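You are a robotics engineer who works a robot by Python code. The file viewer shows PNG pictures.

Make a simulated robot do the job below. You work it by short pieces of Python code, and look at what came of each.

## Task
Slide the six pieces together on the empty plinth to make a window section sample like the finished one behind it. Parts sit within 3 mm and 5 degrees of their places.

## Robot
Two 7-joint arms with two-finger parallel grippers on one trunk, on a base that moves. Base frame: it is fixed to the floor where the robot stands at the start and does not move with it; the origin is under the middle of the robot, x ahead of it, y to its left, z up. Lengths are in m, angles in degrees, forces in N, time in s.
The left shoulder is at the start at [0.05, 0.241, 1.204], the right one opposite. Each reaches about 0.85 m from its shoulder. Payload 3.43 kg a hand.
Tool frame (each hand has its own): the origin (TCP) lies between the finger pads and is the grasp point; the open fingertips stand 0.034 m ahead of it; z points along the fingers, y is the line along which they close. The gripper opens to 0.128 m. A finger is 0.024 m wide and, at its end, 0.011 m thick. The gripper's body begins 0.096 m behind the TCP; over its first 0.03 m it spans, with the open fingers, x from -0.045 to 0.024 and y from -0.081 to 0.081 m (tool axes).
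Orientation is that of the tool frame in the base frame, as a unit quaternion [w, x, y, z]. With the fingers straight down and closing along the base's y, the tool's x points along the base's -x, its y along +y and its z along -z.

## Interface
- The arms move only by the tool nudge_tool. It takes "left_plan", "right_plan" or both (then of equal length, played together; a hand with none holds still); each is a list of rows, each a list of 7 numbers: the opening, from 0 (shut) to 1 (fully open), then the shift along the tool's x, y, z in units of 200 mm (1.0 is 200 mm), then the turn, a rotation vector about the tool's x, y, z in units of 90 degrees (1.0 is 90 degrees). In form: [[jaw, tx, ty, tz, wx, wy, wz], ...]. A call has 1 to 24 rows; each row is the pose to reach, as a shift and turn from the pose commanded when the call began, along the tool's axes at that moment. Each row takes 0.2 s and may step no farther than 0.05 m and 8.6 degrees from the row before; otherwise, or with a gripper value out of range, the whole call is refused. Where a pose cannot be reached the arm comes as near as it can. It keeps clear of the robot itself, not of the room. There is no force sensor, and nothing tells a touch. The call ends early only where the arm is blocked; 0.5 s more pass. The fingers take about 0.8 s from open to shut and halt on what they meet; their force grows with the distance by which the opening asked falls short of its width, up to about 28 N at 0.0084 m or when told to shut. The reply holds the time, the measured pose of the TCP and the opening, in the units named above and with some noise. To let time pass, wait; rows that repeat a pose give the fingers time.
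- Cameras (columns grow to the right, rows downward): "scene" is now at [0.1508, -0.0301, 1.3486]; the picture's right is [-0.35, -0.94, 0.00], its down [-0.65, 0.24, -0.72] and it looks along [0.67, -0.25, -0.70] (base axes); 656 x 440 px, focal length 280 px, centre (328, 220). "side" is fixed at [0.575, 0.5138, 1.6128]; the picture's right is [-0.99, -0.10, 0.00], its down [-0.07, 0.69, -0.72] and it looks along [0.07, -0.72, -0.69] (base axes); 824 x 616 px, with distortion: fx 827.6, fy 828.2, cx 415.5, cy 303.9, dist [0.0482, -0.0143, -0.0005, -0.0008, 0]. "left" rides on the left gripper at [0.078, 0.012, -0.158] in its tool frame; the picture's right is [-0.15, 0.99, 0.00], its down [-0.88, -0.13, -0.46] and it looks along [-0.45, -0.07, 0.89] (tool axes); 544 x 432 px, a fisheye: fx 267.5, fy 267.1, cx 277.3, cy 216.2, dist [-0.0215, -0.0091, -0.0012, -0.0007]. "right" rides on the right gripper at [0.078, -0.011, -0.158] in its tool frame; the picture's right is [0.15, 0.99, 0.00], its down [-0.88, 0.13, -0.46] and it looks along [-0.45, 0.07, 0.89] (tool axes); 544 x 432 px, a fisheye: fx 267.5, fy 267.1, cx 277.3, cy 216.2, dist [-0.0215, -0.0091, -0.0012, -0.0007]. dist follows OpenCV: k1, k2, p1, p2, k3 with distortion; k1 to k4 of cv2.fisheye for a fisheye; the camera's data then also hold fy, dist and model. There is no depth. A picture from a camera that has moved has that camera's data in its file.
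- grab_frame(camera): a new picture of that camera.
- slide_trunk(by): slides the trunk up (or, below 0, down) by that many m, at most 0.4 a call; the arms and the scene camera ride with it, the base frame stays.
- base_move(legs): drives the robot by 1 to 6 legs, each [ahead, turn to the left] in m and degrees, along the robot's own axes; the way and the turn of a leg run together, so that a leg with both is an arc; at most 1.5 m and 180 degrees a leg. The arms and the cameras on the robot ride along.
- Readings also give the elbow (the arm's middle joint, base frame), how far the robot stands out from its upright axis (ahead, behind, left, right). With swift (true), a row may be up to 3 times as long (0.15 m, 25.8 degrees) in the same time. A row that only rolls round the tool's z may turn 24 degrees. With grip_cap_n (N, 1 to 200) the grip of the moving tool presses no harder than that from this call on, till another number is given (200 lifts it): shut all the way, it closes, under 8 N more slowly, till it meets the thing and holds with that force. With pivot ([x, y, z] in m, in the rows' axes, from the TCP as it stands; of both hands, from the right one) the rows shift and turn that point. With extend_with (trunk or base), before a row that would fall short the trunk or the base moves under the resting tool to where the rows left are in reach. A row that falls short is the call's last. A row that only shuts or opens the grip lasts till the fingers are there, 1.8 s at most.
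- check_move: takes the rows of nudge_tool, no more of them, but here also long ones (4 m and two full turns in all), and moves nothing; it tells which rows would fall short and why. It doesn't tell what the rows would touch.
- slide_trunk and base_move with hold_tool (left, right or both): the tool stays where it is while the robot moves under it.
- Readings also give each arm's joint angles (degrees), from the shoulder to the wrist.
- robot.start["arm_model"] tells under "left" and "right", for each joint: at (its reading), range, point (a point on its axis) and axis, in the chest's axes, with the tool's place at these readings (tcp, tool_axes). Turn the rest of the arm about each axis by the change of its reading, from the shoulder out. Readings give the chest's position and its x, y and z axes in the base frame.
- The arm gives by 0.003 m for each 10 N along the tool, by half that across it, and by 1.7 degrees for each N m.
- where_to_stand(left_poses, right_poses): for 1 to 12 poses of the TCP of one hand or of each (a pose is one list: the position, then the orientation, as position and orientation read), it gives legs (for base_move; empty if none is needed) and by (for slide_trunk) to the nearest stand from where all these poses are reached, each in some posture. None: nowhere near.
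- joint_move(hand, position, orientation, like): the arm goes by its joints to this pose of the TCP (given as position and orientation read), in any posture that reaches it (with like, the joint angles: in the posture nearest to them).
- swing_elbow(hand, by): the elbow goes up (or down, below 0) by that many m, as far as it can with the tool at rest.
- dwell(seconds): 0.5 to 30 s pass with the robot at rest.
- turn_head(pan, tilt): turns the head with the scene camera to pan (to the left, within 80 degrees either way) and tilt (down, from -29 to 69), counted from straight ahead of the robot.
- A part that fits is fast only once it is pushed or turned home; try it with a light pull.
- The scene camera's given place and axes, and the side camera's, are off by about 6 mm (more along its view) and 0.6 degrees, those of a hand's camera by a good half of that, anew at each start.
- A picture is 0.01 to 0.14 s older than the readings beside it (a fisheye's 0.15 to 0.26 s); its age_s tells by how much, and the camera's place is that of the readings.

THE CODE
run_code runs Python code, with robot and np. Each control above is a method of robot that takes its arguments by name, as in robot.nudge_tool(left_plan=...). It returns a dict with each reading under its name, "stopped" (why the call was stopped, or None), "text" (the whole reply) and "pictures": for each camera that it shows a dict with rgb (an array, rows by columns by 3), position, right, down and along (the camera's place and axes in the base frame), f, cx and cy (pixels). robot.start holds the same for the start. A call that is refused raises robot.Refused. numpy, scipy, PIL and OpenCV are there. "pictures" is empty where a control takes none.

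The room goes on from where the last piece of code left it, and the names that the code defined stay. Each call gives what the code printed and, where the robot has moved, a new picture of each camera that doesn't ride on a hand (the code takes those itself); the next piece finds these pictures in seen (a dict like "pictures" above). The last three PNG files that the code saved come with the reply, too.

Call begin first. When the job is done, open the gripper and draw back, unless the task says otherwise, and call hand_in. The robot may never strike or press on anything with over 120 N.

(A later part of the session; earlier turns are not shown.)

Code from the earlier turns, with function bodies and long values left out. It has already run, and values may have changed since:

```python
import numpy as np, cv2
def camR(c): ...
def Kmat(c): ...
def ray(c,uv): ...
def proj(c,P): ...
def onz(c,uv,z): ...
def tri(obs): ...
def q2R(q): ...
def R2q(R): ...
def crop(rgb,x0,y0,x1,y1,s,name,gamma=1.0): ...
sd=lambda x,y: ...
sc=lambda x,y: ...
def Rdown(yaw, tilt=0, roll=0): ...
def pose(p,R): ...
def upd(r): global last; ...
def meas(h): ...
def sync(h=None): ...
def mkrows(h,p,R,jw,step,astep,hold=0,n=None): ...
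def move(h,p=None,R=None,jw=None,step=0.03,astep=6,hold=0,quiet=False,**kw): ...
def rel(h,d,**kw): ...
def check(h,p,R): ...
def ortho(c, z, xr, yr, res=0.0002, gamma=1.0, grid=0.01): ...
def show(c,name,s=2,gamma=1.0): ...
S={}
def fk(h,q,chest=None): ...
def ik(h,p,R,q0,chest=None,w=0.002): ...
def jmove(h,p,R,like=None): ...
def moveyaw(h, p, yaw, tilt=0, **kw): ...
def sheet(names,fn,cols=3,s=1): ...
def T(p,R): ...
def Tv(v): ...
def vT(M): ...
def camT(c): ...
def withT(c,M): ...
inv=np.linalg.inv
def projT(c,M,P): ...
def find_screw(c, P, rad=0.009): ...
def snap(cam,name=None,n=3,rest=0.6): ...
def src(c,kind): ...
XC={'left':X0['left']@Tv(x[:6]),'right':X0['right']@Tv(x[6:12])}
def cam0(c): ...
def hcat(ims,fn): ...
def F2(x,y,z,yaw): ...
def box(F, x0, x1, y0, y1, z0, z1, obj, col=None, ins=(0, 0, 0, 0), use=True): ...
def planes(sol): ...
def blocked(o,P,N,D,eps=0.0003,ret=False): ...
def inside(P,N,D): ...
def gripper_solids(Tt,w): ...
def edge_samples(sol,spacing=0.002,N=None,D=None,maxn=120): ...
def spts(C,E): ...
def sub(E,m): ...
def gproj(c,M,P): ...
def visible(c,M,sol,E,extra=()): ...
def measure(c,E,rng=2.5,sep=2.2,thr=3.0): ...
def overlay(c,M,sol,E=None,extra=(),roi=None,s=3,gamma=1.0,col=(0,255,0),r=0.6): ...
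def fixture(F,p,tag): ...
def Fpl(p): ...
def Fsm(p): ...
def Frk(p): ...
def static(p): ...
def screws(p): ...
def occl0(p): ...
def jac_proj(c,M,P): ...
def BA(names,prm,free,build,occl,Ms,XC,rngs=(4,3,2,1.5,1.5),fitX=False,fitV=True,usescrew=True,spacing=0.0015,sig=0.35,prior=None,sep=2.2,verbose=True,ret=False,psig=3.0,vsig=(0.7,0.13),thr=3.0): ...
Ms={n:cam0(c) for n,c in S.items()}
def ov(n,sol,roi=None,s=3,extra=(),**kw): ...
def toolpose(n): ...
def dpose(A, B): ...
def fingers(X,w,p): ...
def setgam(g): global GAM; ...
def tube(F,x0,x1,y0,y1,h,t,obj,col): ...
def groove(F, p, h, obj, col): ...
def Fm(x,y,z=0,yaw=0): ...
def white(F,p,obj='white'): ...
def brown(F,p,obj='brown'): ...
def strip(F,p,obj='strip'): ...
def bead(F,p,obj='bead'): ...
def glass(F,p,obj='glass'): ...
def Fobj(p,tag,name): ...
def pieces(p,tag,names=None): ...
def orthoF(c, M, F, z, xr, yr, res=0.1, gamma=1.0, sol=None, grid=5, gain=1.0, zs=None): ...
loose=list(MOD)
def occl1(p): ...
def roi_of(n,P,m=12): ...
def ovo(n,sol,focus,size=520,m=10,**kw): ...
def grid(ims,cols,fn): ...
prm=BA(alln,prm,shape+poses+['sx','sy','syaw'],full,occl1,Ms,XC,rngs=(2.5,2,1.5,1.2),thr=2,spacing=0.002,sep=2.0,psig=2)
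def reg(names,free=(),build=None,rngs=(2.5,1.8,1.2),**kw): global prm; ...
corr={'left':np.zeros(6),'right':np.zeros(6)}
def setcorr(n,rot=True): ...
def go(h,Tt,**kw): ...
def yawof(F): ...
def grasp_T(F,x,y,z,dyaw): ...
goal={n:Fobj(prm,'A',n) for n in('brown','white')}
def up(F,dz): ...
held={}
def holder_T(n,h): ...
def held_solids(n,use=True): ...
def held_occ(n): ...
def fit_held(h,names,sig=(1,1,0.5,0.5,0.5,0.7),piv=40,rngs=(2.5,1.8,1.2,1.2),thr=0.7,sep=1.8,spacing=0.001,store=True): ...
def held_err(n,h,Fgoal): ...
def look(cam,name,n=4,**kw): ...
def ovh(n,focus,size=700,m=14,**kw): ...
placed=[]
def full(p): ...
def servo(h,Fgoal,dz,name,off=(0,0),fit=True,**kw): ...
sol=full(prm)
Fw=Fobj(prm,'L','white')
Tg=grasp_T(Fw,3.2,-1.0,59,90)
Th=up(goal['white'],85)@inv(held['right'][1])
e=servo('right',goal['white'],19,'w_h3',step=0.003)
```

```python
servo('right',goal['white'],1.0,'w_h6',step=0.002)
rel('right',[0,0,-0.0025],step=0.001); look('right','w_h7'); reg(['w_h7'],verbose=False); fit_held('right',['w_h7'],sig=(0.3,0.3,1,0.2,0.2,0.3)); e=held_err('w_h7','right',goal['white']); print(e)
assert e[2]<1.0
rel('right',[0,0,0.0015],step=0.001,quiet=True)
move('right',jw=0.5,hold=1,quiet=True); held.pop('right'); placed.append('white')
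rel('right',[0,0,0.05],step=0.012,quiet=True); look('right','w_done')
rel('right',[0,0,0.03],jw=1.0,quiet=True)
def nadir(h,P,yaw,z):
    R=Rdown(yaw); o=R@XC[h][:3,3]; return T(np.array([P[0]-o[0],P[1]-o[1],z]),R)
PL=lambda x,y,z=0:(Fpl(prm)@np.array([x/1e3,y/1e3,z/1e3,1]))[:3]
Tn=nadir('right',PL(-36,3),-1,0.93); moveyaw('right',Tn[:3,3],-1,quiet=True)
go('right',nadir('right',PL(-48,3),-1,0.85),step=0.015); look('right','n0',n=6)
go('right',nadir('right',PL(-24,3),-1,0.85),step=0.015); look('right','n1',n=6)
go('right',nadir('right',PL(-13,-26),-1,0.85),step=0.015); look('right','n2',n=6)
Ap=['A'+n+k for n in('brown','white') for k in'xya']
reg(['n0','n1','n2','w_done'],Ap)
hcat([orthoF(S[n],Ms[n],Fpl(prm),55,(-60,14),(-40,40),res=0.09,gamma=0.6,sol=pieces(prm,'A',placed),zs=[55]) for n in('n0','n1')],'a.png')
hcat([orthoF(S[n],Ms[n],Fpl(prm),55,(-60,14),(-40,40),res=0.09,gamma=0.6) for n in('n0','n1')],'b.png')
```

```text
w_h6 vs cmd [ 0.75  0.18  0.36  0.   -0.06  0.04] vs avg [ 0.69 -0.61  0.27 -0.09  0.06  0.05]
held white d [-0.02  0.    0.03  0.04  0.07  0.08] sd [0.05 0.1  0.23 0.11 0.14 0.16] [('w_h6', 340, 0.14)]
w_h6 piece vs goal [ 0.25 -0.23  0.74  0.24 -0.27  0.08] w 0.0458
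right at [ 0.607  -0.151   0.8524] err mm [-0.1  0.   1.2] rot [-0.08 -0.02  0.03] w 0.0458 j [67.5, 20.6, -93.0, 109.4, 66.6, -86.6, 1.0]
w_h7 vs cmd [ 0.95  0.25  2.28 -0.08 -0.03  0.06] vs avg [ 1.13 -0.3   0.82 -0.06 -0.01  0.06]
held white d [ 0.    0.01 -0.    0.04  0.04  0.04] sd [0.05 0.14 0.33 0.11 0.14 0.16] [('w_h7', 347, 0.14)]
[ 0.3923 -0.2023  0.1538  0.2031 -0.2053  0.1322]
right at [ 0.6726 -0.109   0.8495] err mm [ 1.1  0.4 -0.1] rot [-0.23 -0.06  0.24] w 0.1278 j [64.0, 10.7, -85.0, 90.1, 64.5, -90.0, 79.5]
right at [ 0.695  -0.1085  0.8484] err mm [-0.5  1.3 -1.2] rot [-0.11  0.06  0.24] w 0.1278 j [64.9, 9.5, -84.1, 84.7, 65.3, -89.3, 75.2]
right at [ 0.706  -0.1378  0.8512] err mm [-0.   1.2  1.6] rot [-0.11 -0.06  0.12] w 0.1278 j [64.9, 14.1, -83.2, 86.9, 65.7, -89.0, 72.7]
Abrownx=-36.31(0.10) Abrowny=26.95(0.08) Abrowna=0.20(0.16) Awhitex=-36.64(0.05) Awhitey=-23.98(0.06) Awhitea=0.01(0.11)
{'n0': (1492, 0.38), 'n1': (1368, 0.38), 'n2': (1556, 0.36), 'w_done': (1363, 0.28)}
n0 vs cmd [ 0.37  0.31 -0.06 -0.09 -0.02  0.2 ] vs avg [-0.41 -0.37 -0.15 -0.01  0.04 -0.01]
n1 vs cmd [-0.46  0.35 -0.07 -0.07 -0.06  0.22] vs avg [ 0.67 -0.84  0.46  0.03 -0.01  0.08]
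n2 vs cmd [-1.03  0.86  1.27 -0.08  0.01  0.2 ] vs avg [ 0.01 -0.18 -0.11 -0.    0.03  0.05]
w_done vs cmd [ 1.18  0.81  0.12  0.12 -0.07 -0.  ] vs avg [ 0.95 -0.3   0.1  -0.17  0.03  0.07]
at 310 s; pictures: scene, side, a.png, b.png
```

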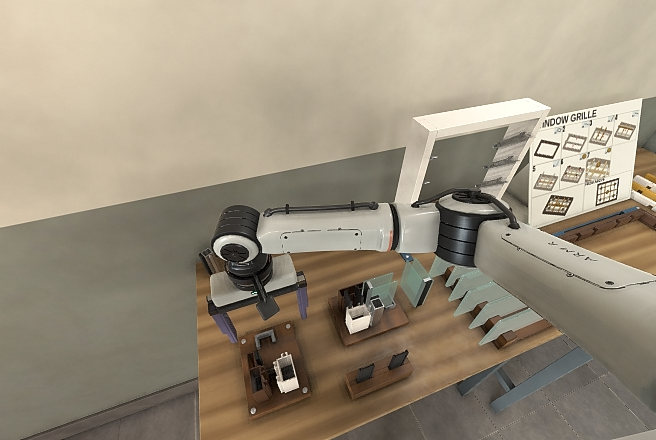

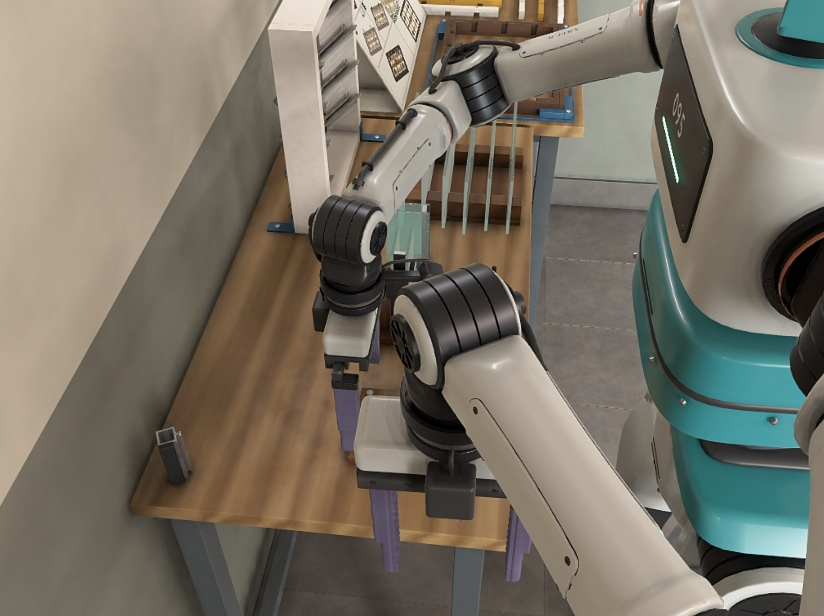

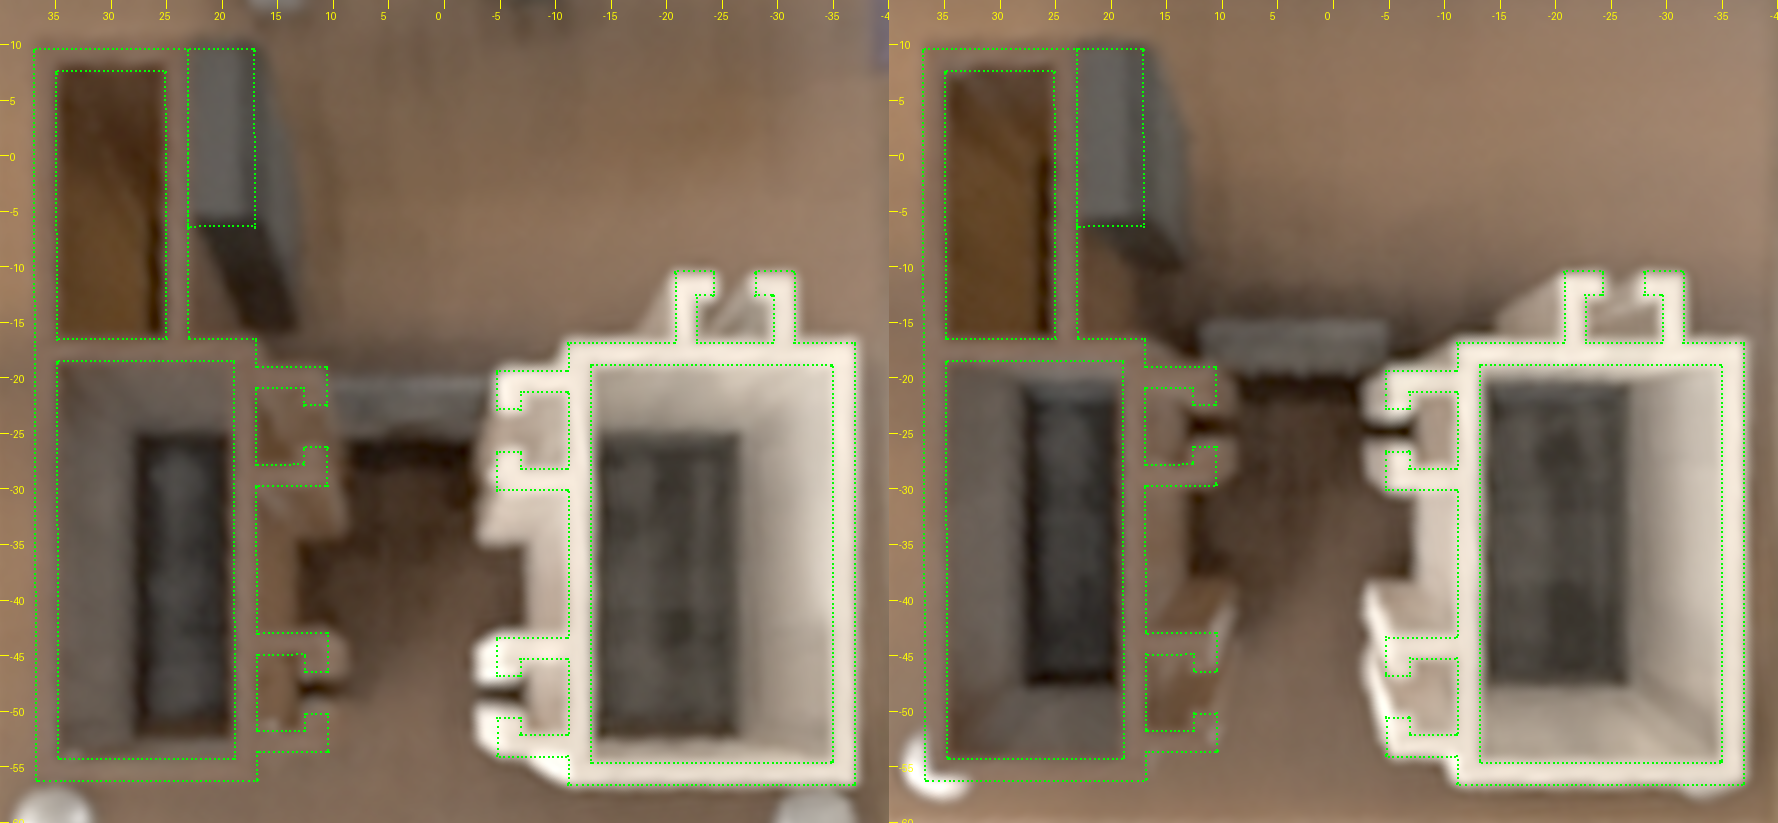

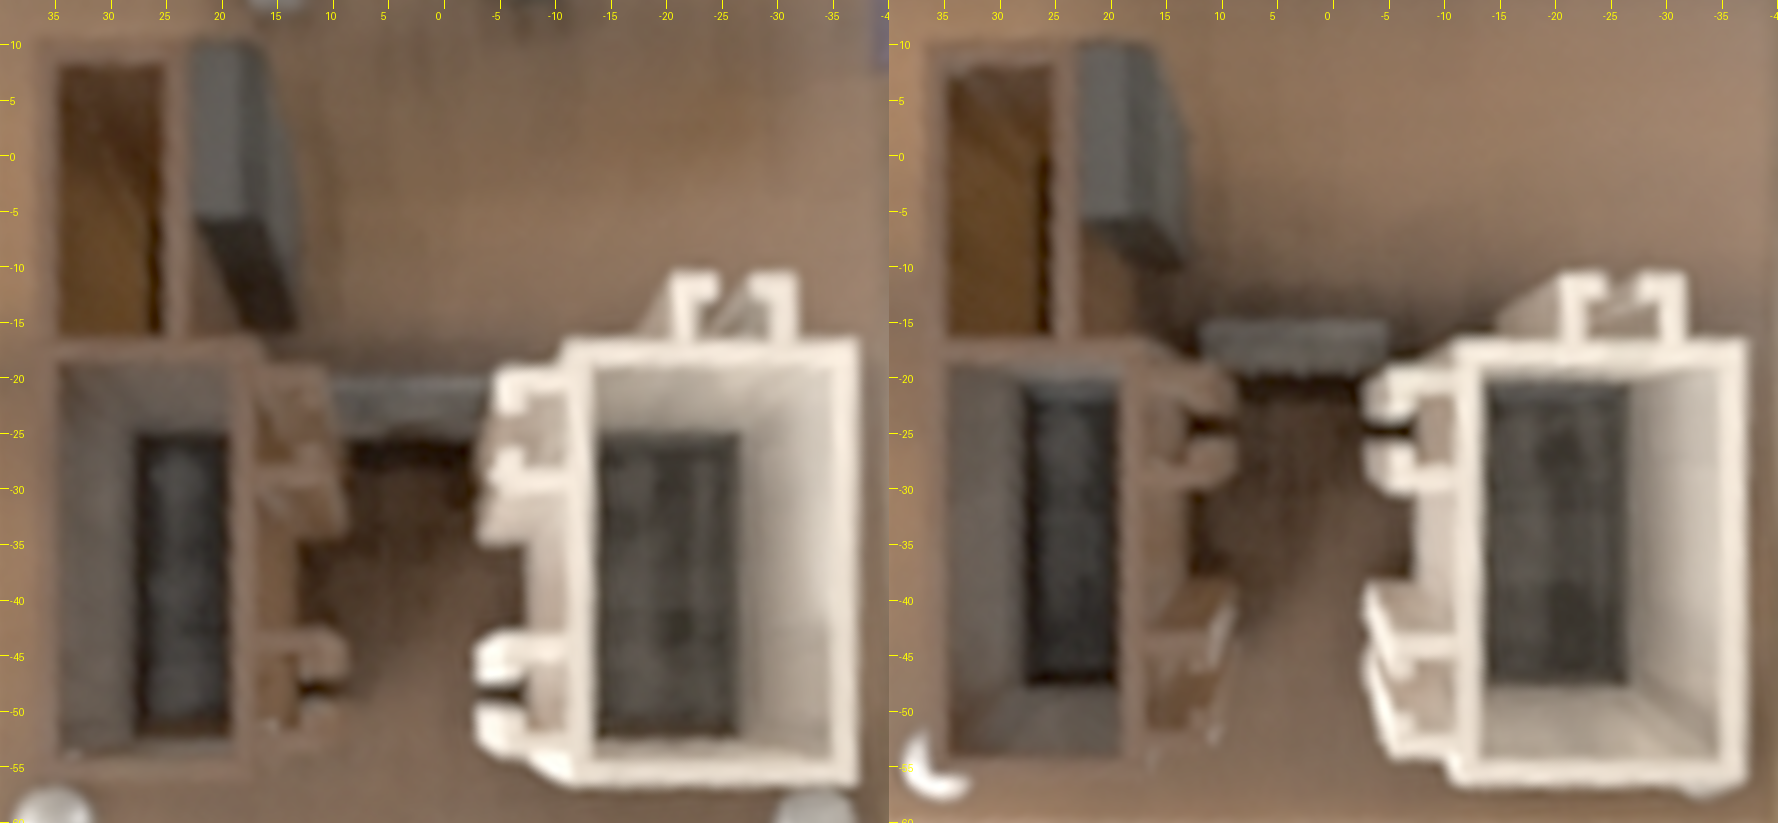

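```python
prm.update(bx1=46.8,bgx1=46.8,bgx0=30.7,gm=1.7)
rel('right',[0,0,0.10],quiet=True)
moveyaw('right',[0.56,-0.26,0.96],89,quiet=True)
move('right',[0.545,-0.255,0.92],quiet=True); look('right','s_v0',n=5)
move('right',[0.552,-0.27,0.95],quiet=True)
print(check('right',[0.553,-0.2736,0.882],Rdown(-1)))
moveyaw('right',[0.60,-0.29,0.95],-1,quiet=True)
move('right',[0.60,-0.29,0.93],quiet=True); look('right','s_v1',n=5)
move('right',[0.553,-0.2736,0.92],jw=0.33); look('right','s_v2',n=5)
Sp=[t+k for t in('Ls1','Ls2') for k in'xyaz']
reg(['s_v0','s_v1','s_v2','w_pre0','w_pre1','w_pre2','rd13','rd14','rd9','rd10','ld0','ld1'],Sp+['sl'],thr=0.7,sep=1.5,spacing=0.001)
sol=full(prm)
grid([ovo(n,sol,[f],gamma=0.6,size=420,m=6) for f in('Ls1','Ls2') for n in('s_v0','s_v1','s_v2','w_pre1')],4,'a.png'); show(S['s_v2'],'b.png')
```

```text
every row is in reach
right at [ 0.5557 -0.2741  0.9198] err mm [ 2.7 -0.5 -0.2] rot [ 0.11 -0.12  0.08] w 0.1026 j [63.1, 46.4, -79.4, 136.5, 70.5, -96.6, 88.3]
Ls1x=553.00(0.07) Ls1y=-273.86(0.08) Ls1a=-0.89(0.36) Ls1z=6.76(0.36) Ls2x=551.64(0.07) Ls2y=-337.29(0.09) Ls2a=-0.55(0.38) Ls2z=6.96(0.25) sl=13.42(0.04)
{'s_v0': (2991, 0.48), 's_v1': (3051, 0.37), 's_v2': (2267, 0.35), 'w_pre0': (3357, 0.32), 'w_pre1': (3299, 0.32), 'w_pre2': (2841, 0.4), 'rd13': (4496, 0.44), 'rd14': (3242, 0.48), 'rd9': (4031, 0.46), 'rd10': (3774, 0.43), 'ld0': (3806, 0.39), 'ld1': (3394, 0.44)}
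s_v0 vs cmd [ 0.54 -0.69  0.6  -0.11 -0.14  0.04] vs avg [ 0.74 -0.24  0.36 -0.21 -0.03  0.12]
s_v1 vs cmd [ 0.38  0.23  1.08 -0.   -0.1   0.22] vs avg [-0.12  1.37 -0.14  0.01 -0.1  -0.03]
s_v2 vs cmd [ 2.52 -0.95  0.56  0.1   0.02  0.12] vs avg [ 0.41  0.5  -0.19  0.    0.03  0.02]
w_pre0 vs cmd [-0.56  1.13  0.13 -0.21  0.12  0.14] vs avg [-0.11  0.57 -0.57 -0.04  0.07 -0.  ]
at 325 s; pictures: scene, side, a.png, b.png
```

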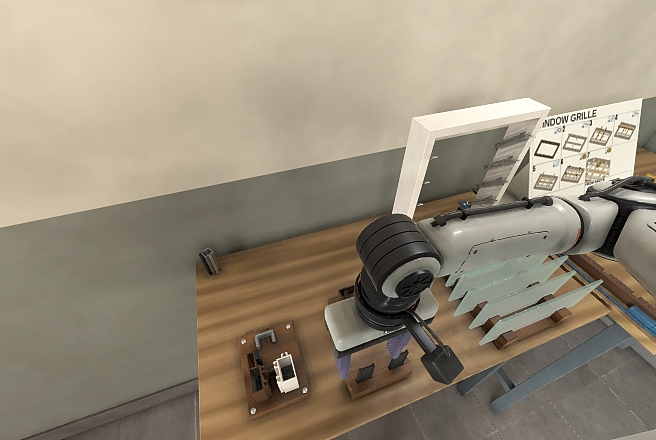

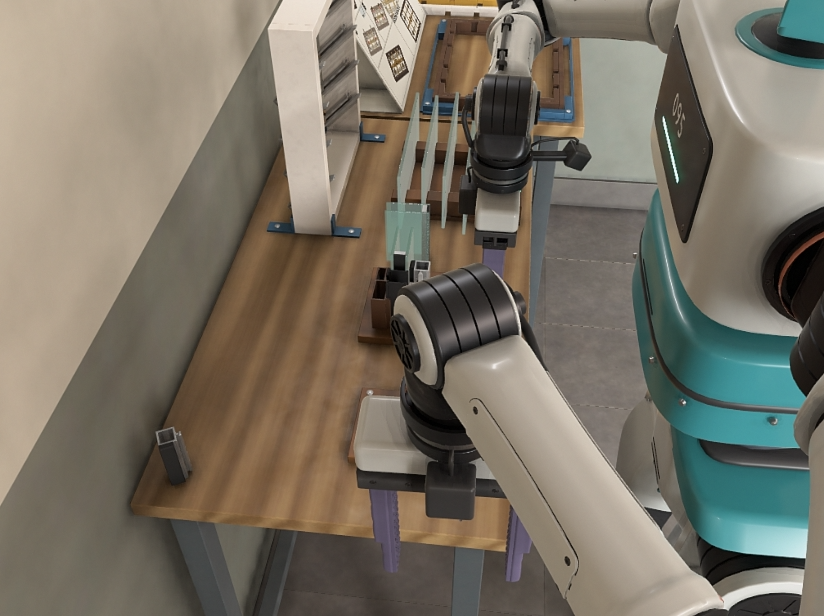

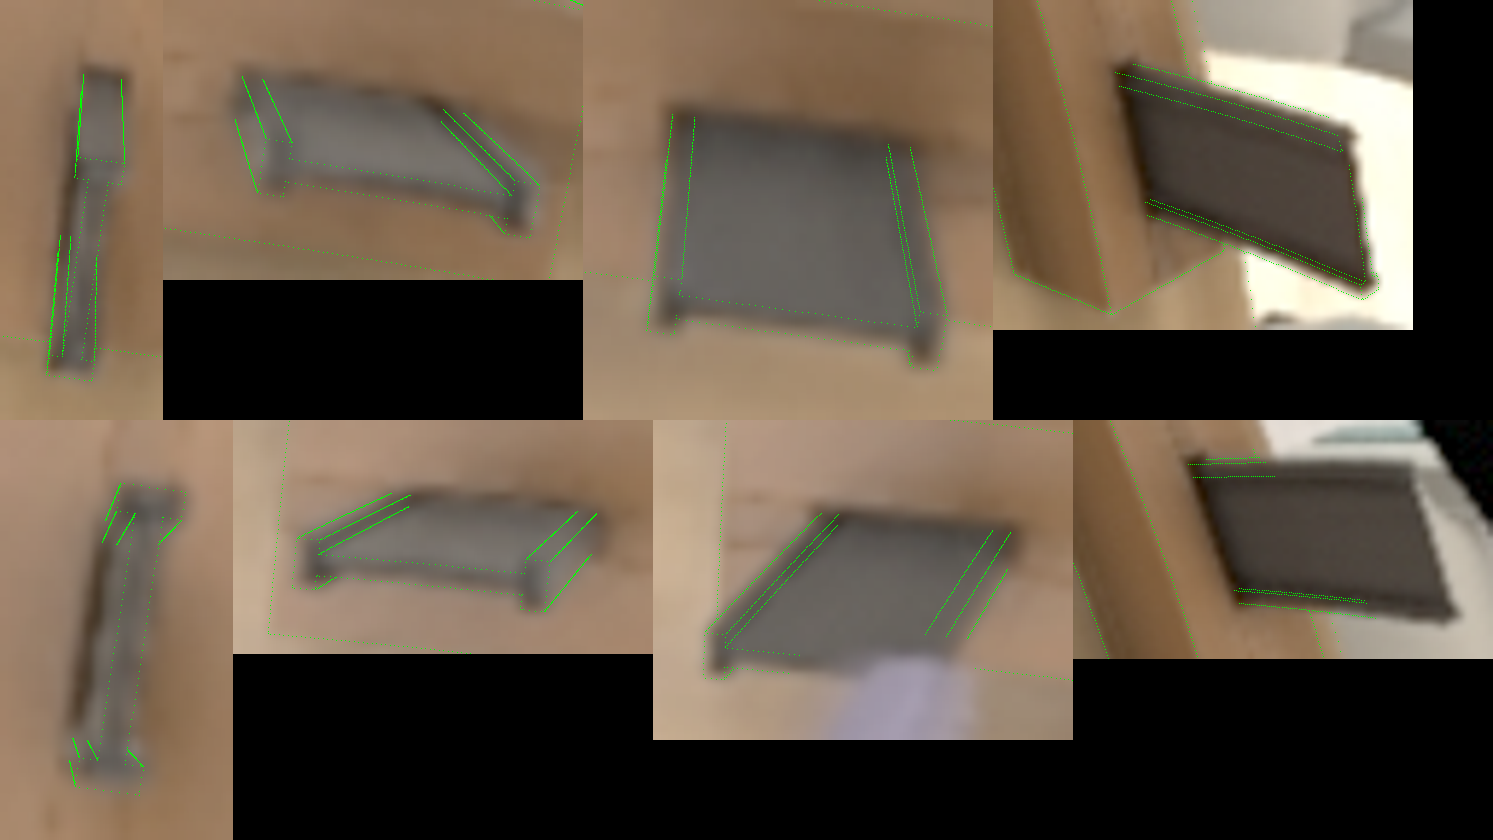

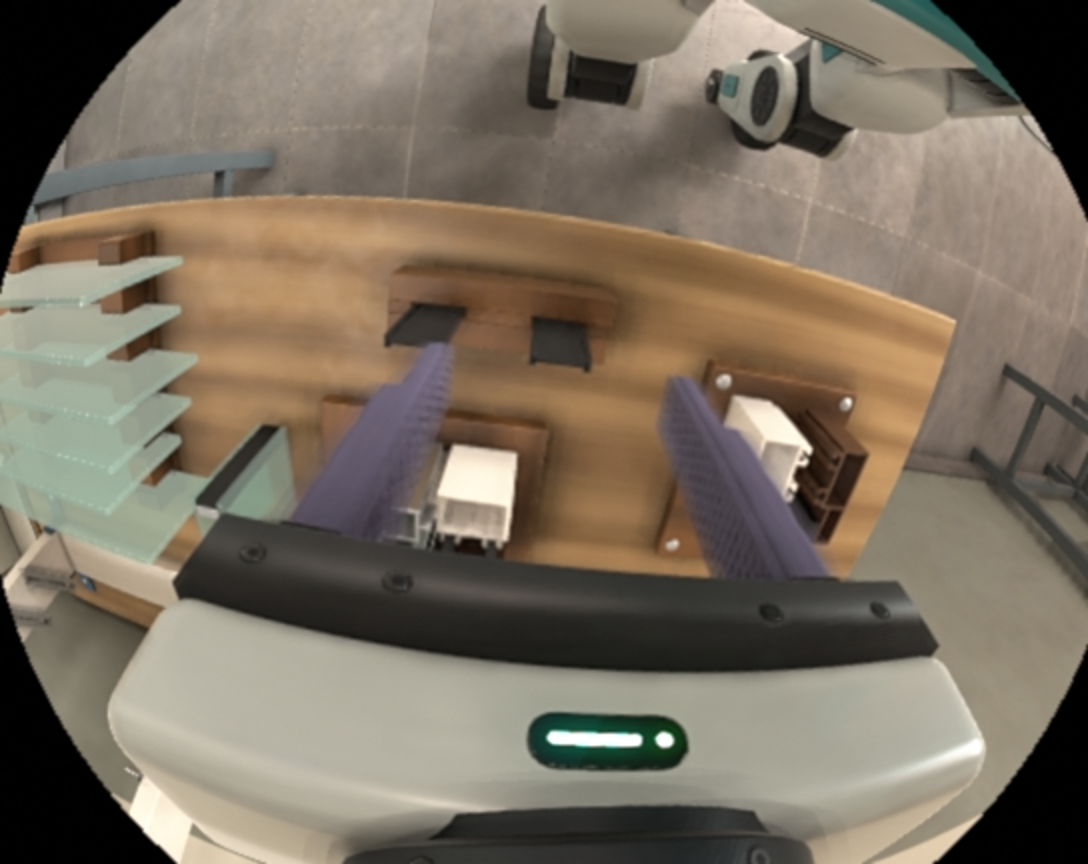

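```python
move('right',jw=0.33,hold=3)
prm['Ls1a']=-0.9; prm['Ls2a']=-0.8
Fs=Fobj(prm,'L','s1'); Tg=grasp_T(Fs,0,0,prm['sH']+14,0)
corr['right']=np.array([1.5,-0.6,0.6,0,0,0.1])
go('right',up(Tg,24),step=0.008); look('right','s1_p0'); reg(['s1_p0'],verbose=False); setcorr('s1_p0'); print(np.round(dpose(toolpose('s1_p0'),Tg),2))
go('right',Tg,step=0.006); look('right','s1_p1'); reg(['s1_p1'],verbose=False); print(np.round(dpose(toolpose('s1_p1'),Tg),2))
ov('s1_p1',full(prm),(200,120,360,260),6,gamma=0.7).save('a.png')
```

```text
right at [ 0.5556 -0.2746  0.9198] err mm [ 2.6 -1.  -0.2] rot [ 0.11 -0.    0.08] w 0.0418 j [63.0, 46.6, -79.3, 136.5, 70.6, -96.6, 88.2]
right at [ 0.5539 -0.2726  0.9044] err mm [2.4 0.7 1. ] rot [ 0.11 -0.    0.08] w 0.0418 j [61.0, 46.2, -81.1, 135.7, 67.2, -95.2, 88.0]
s1_p0 vs cmd [ 1.59  1.    0.6   0.1  -0.04  0.13] vs avg [ 0.29  0.42 -0.28 -0.02 -0.03  0.  ]
[ 0.09  1.6  24.    0.1  -0.04  0.03]
right at [ 0.552  -0.2752  0.8803] err mm [ 0.6 -0.3  0.9] rot [ 0.21 -0.04  0.11] w 0.0418 j [59.6, 46.7, -84.5, 134.3, 63.4, -92.1, 87.2]
s1_p1 vs cmd [ 1.08  0.73  0.3   0.24 -0.16  0.22] vs avg [ 0.72  0.42 -0.29  0.03 -0.07  0.12]
[-0.51 -0.26 -0.3   0.15 -0.12  0.1 ]
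at 330 s; pictures: scene, side, a.png
```

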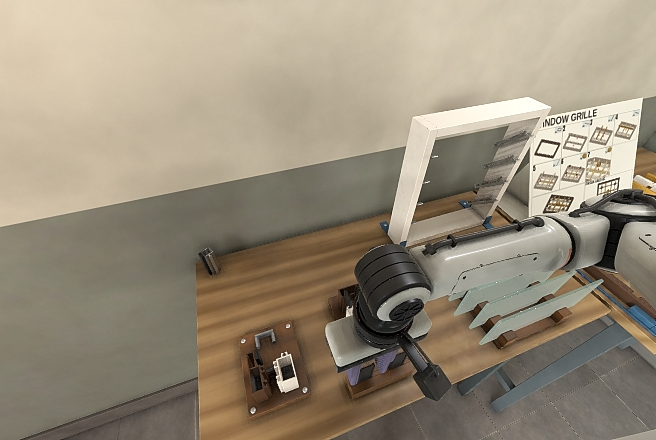

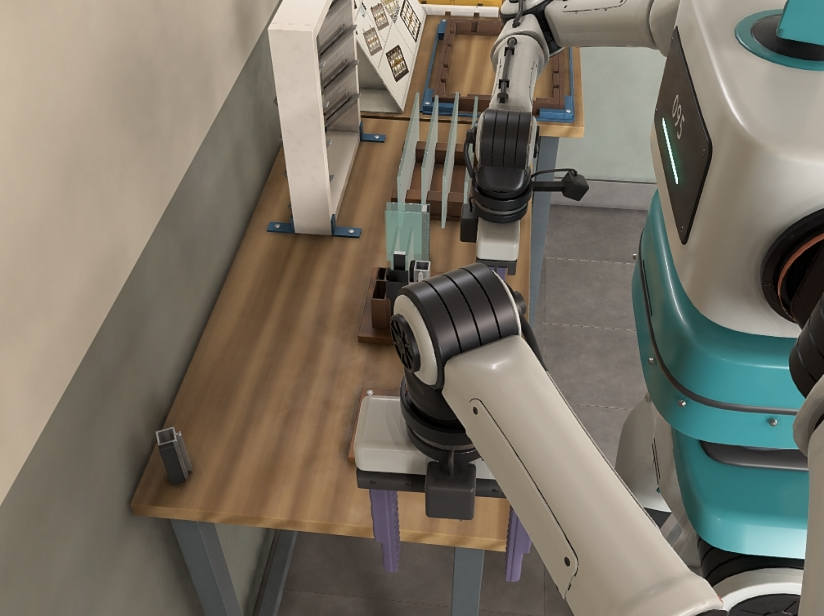

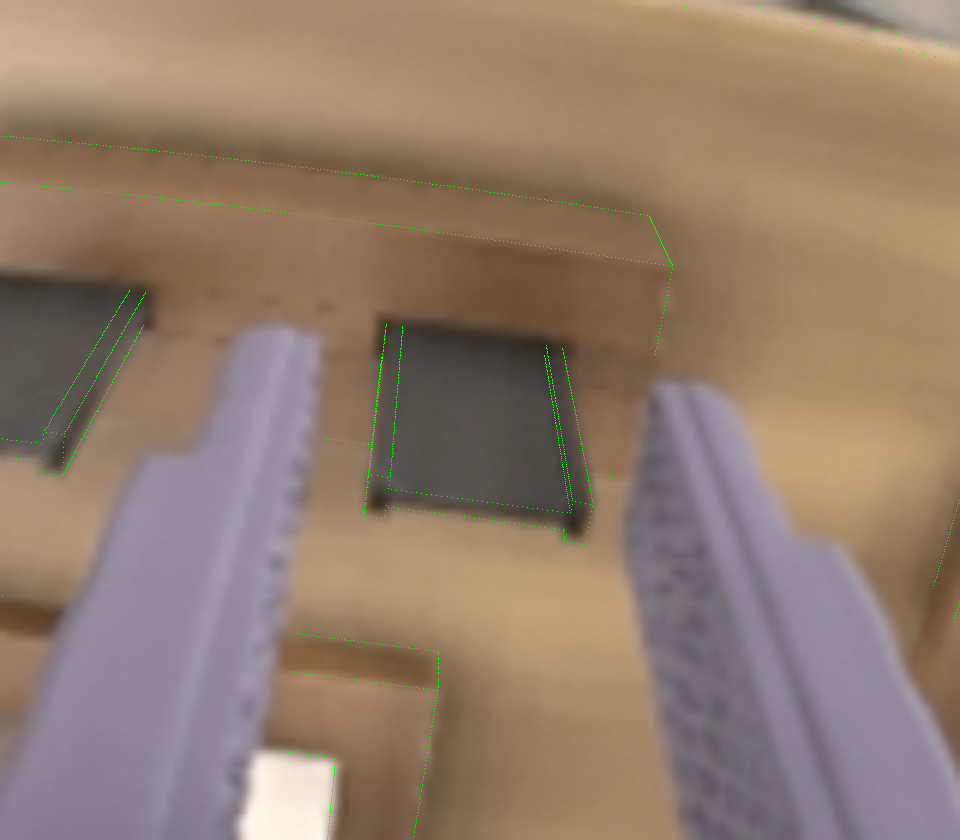

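```python
move('right',jw=0.0,hold=4,grip_cap_n=12); print('width',last['right_width'])
loose.remove('s1'); held['right']=('s1',inv(toolpose('s1_p1'))@Fs)
look('right','s1_g'); print('width',last['right_width'])
rel('right',[0,0,0.03],step=0.004); rel('right',[0,0,0.08],step=0.015); look('right','s1_up')
def groove_goal(s):
    a=(Fobj(prm,'A','brown')@np.array([s*prm['gx'],-prm['bW'],0,1000.])/1e3)[:3]; b=(Fobj(prm,'A','white')@np.array([s*prm['gx'],prm['wW'],0,1000.])/1e3)[:3]
    m=(a+b)/2; d=a-b; print('gap',np.linalg.norm(d)*1e3)
    return F2(m[0],m[1],m[2],np.degrees(np.arctan2(-d[0],d[1])))
goal['s1']=groove_goal(1); goal['s2']=groove_goal(-1); print(yawof(goal['s1']),yawof(goal['s2']))
corr['right']=np.array([0.3,0.3,0.3,0,0,0.1])
go('right',up(goal['s1'],100)@inv(held['right'][1]),step=0.02)
go('right',up(goal['s1'],75)@inv(held['right'][1]),step=0.008)
look('right','s1_h0'); reg(['s1_h0'],verbose=False); setcorr('s1_h0')
a=ovh('s1_h0',['Hs1','Abrown','Awhite'],size=900,gamma=0.7)
r=roi_of('s1_h0',np.vstack([s['P'] for s in held_solids('s1_h0')]),25)
hcat([a,crop(S['s1_h0']['rgb'],*r,8,'b.png',0.7)],'a.png'); crop(S['s1_up']['rgb'],*r,8,'b.png',0.7)
```

```text
right at [ 0.5524 -0.275   0.8805] err mm [ 1.  -0.1  1.1] rot [ 0.21 -0.04  0.11] w 0.0263 j [59.6, 46.7, -84.4, 134.2, 63.4, -92.1, 87.1]
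width 0.0263
width 0.0263
right at [ 0.5509 -0.2755  0.9105] err mm [-0.5 -0.6  1.1] rot [ 0.21 -0.04  0.11] w 0.0263 j [62.6, 46.7, -81.1, 136.7, 68.9, -95.5, 88.6]
right at [ 0.5517 -0.2755  0.9894] err mm [ 0.3 -0.6 -0. ] rot [ 0.21 -0.15  0.11] w 0.0263 j [73.9, 45.9, -73.7, 139.3, 86.1, -101.3, 92.5]
gap 28.127426562004846
gap 28.050298428562897
-1.7252250193296297 -1.7275817300248761
right at [ 0.617  -0.1229  0.9884] err mm [0.9 0.2 1.8] rot [-0.15 -0.34  0.35] w 0.0263 j [79.8, 14.6, -80.7, 110.0, 82.5, -99.6, 95.7]
right at [ 0.6164 -0.1232  0.9619] err mm [ 0.3 -0.1  0.3] rot [-0.15 -0.22  0.35] w 0.0263 j [77.6, 15.0, -83.7, 109.7, 79.3, -96.8, 95.1]
s1_h0 vs cmd [ 0.95  0.45 -0.36 -0.08 -0.26  0.32] vs avg [ 0.22  0.57 -1.17 -0.   -0.07  0.04]
at 341 s; pictures: scene, side, a.png, b.png
```

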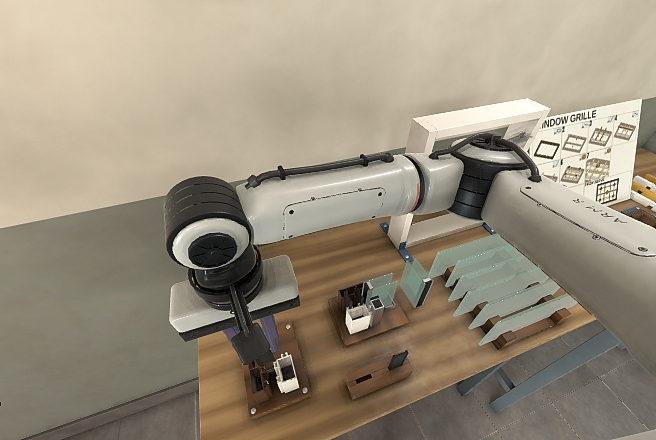

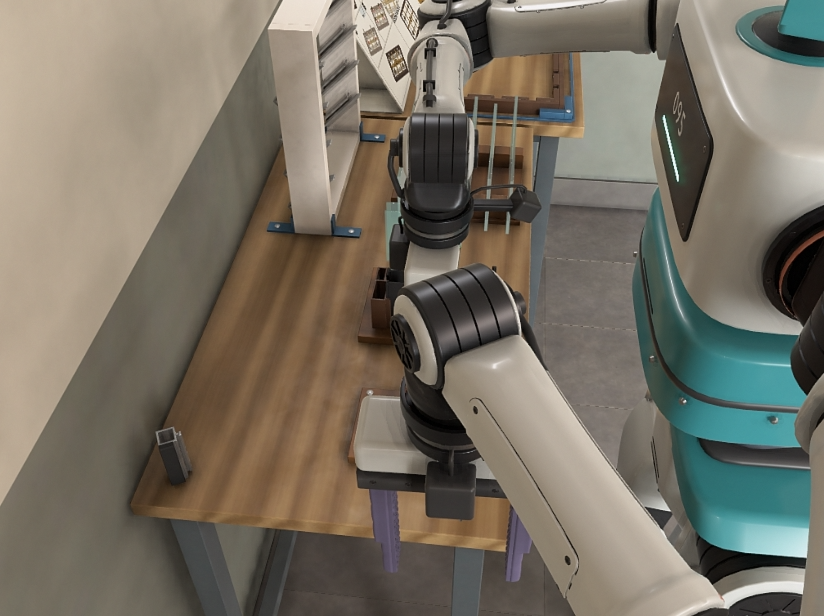

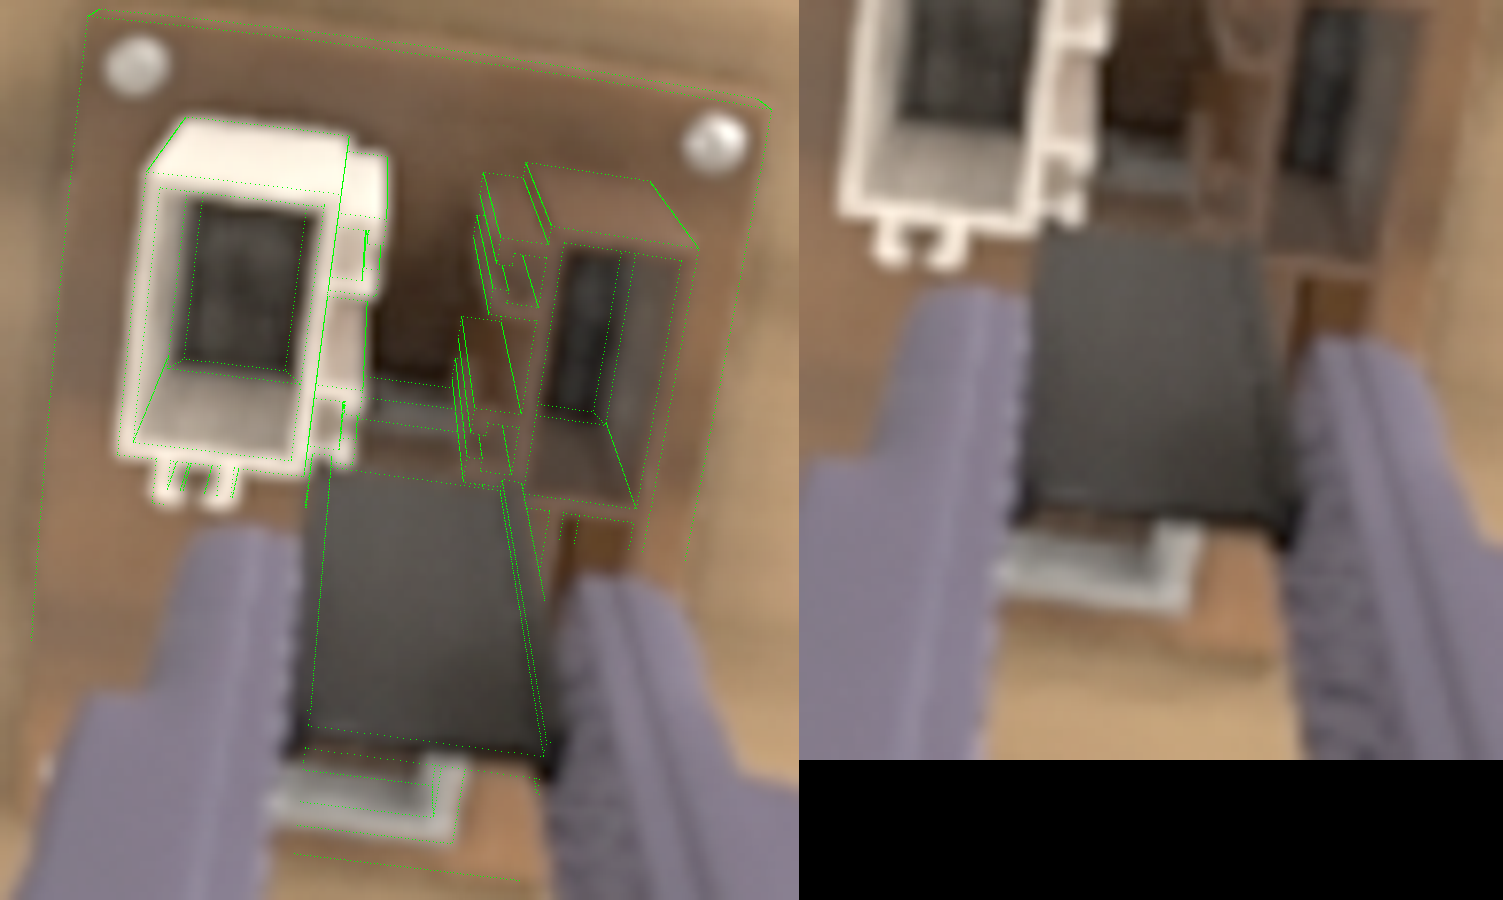

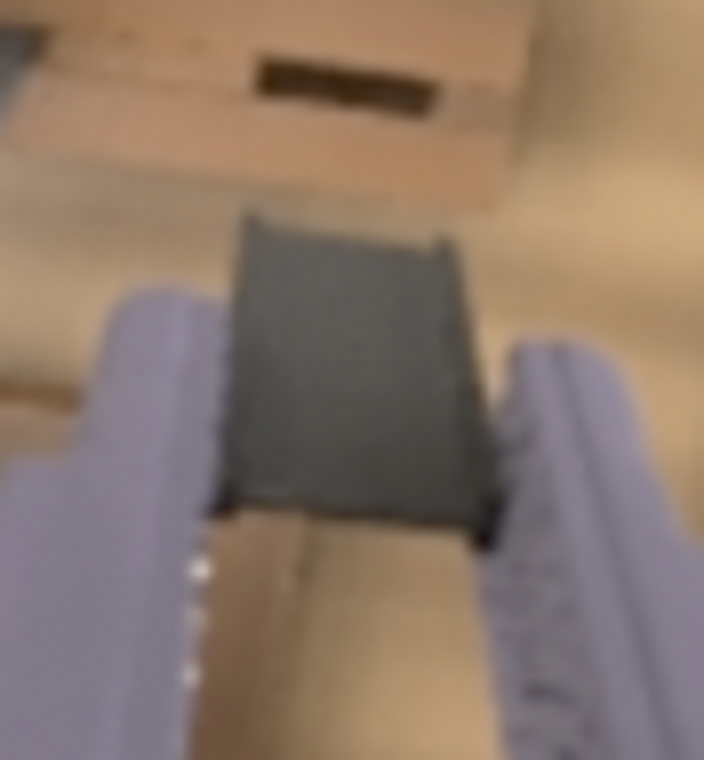

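```python
prm['sl']=13.3
Ro=Rdown(89,-70)
print(check('left',[0.63,0.05,0.93],Ro))
q,e=ik('left',np.array([0.63,-0.04,0.88]),Ro,np.array(last['left_joint angles'])); print(q,e,fk('left',q)[2][3])
move('left',[0.63,0.06,0.95],Ro,jw=1.0,step=0.02)
print(check('left',[0.63,-0.04,0.88],Ro))
```

```text
every row is in reach
[ 29.11    54.3283 -62.3552 100.0422 -47.6533  45.3981 -95.8201] 0.00032340417548567624 [0.4166 0.3618 1.0645]
left at [0.63   0.0588 0.9502] err mm [ 0.  -1.2  0.2] rot [-0.19 -0.03  0.53] w 0.128 j [56.8, 73.7, -88.6, 103.7, -22.5, 52.2, -109.4]
every row is in reach
at 344 s; pictures: scene, side
```

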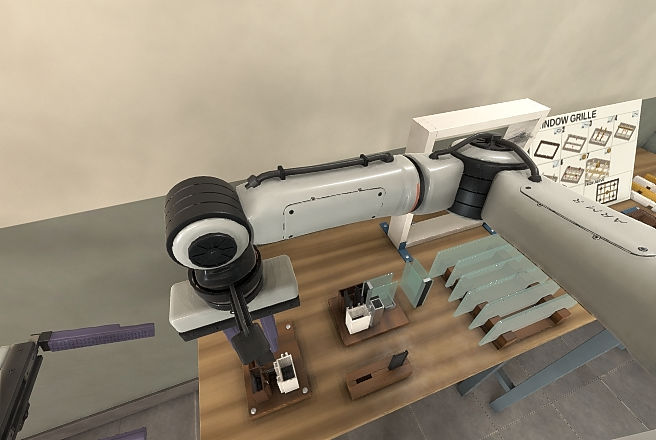

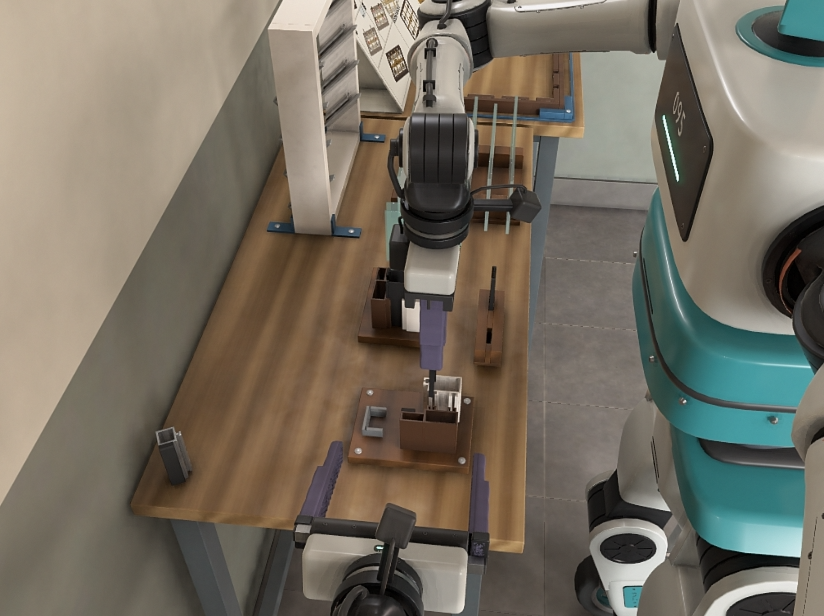

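```python
move('left',[0.63,0.02,0.885],step=0.02,quiet=True); move('left',[0.63,-0.055,0.875],step=0.015)
def look2(h,name,n=4):
    o='left' if h=='right' else 'right'
    look(h,name,n=n); look(o,name+'o',n=n,rest=0); S[name+'o']['pair']=name
    reg([name],verbose=False); reg([name+'o'],verbose=False); setcorr(name)
look2('right','s1_h1')
show(S['s1_h1o'],'a.png')
ovh('s1_h1o',['Hs1','Abrown','Awhite'],size=1000,gamma=0.7).save('b.png')
```

```text
left at [ 0.6306 -0.0562  0.8769] err mm [ 0.6 -1.2  1.9] rot [-0.01 -0.09 -0.12] w 0.128 j [52.6, 55.1, -93.7, 100.2, -24.5, 35.3, -111.6]
s1_h1 vs cmd [ 0.86  0.43 -0.29 -0.07 -0.27  0.32] vs avg [ 0.13  0.55 -1.1   0.01 -0.09  0.04]
s1_h1o vs cmd [ 1.03 -0.2   1.77  0.05 -0.01 -0.13] vs avg [ 0.05  0.83 -0.12 -0.03  0.07  0.04]
at 347 s; pictures: scene, side, a.png, b.png
```

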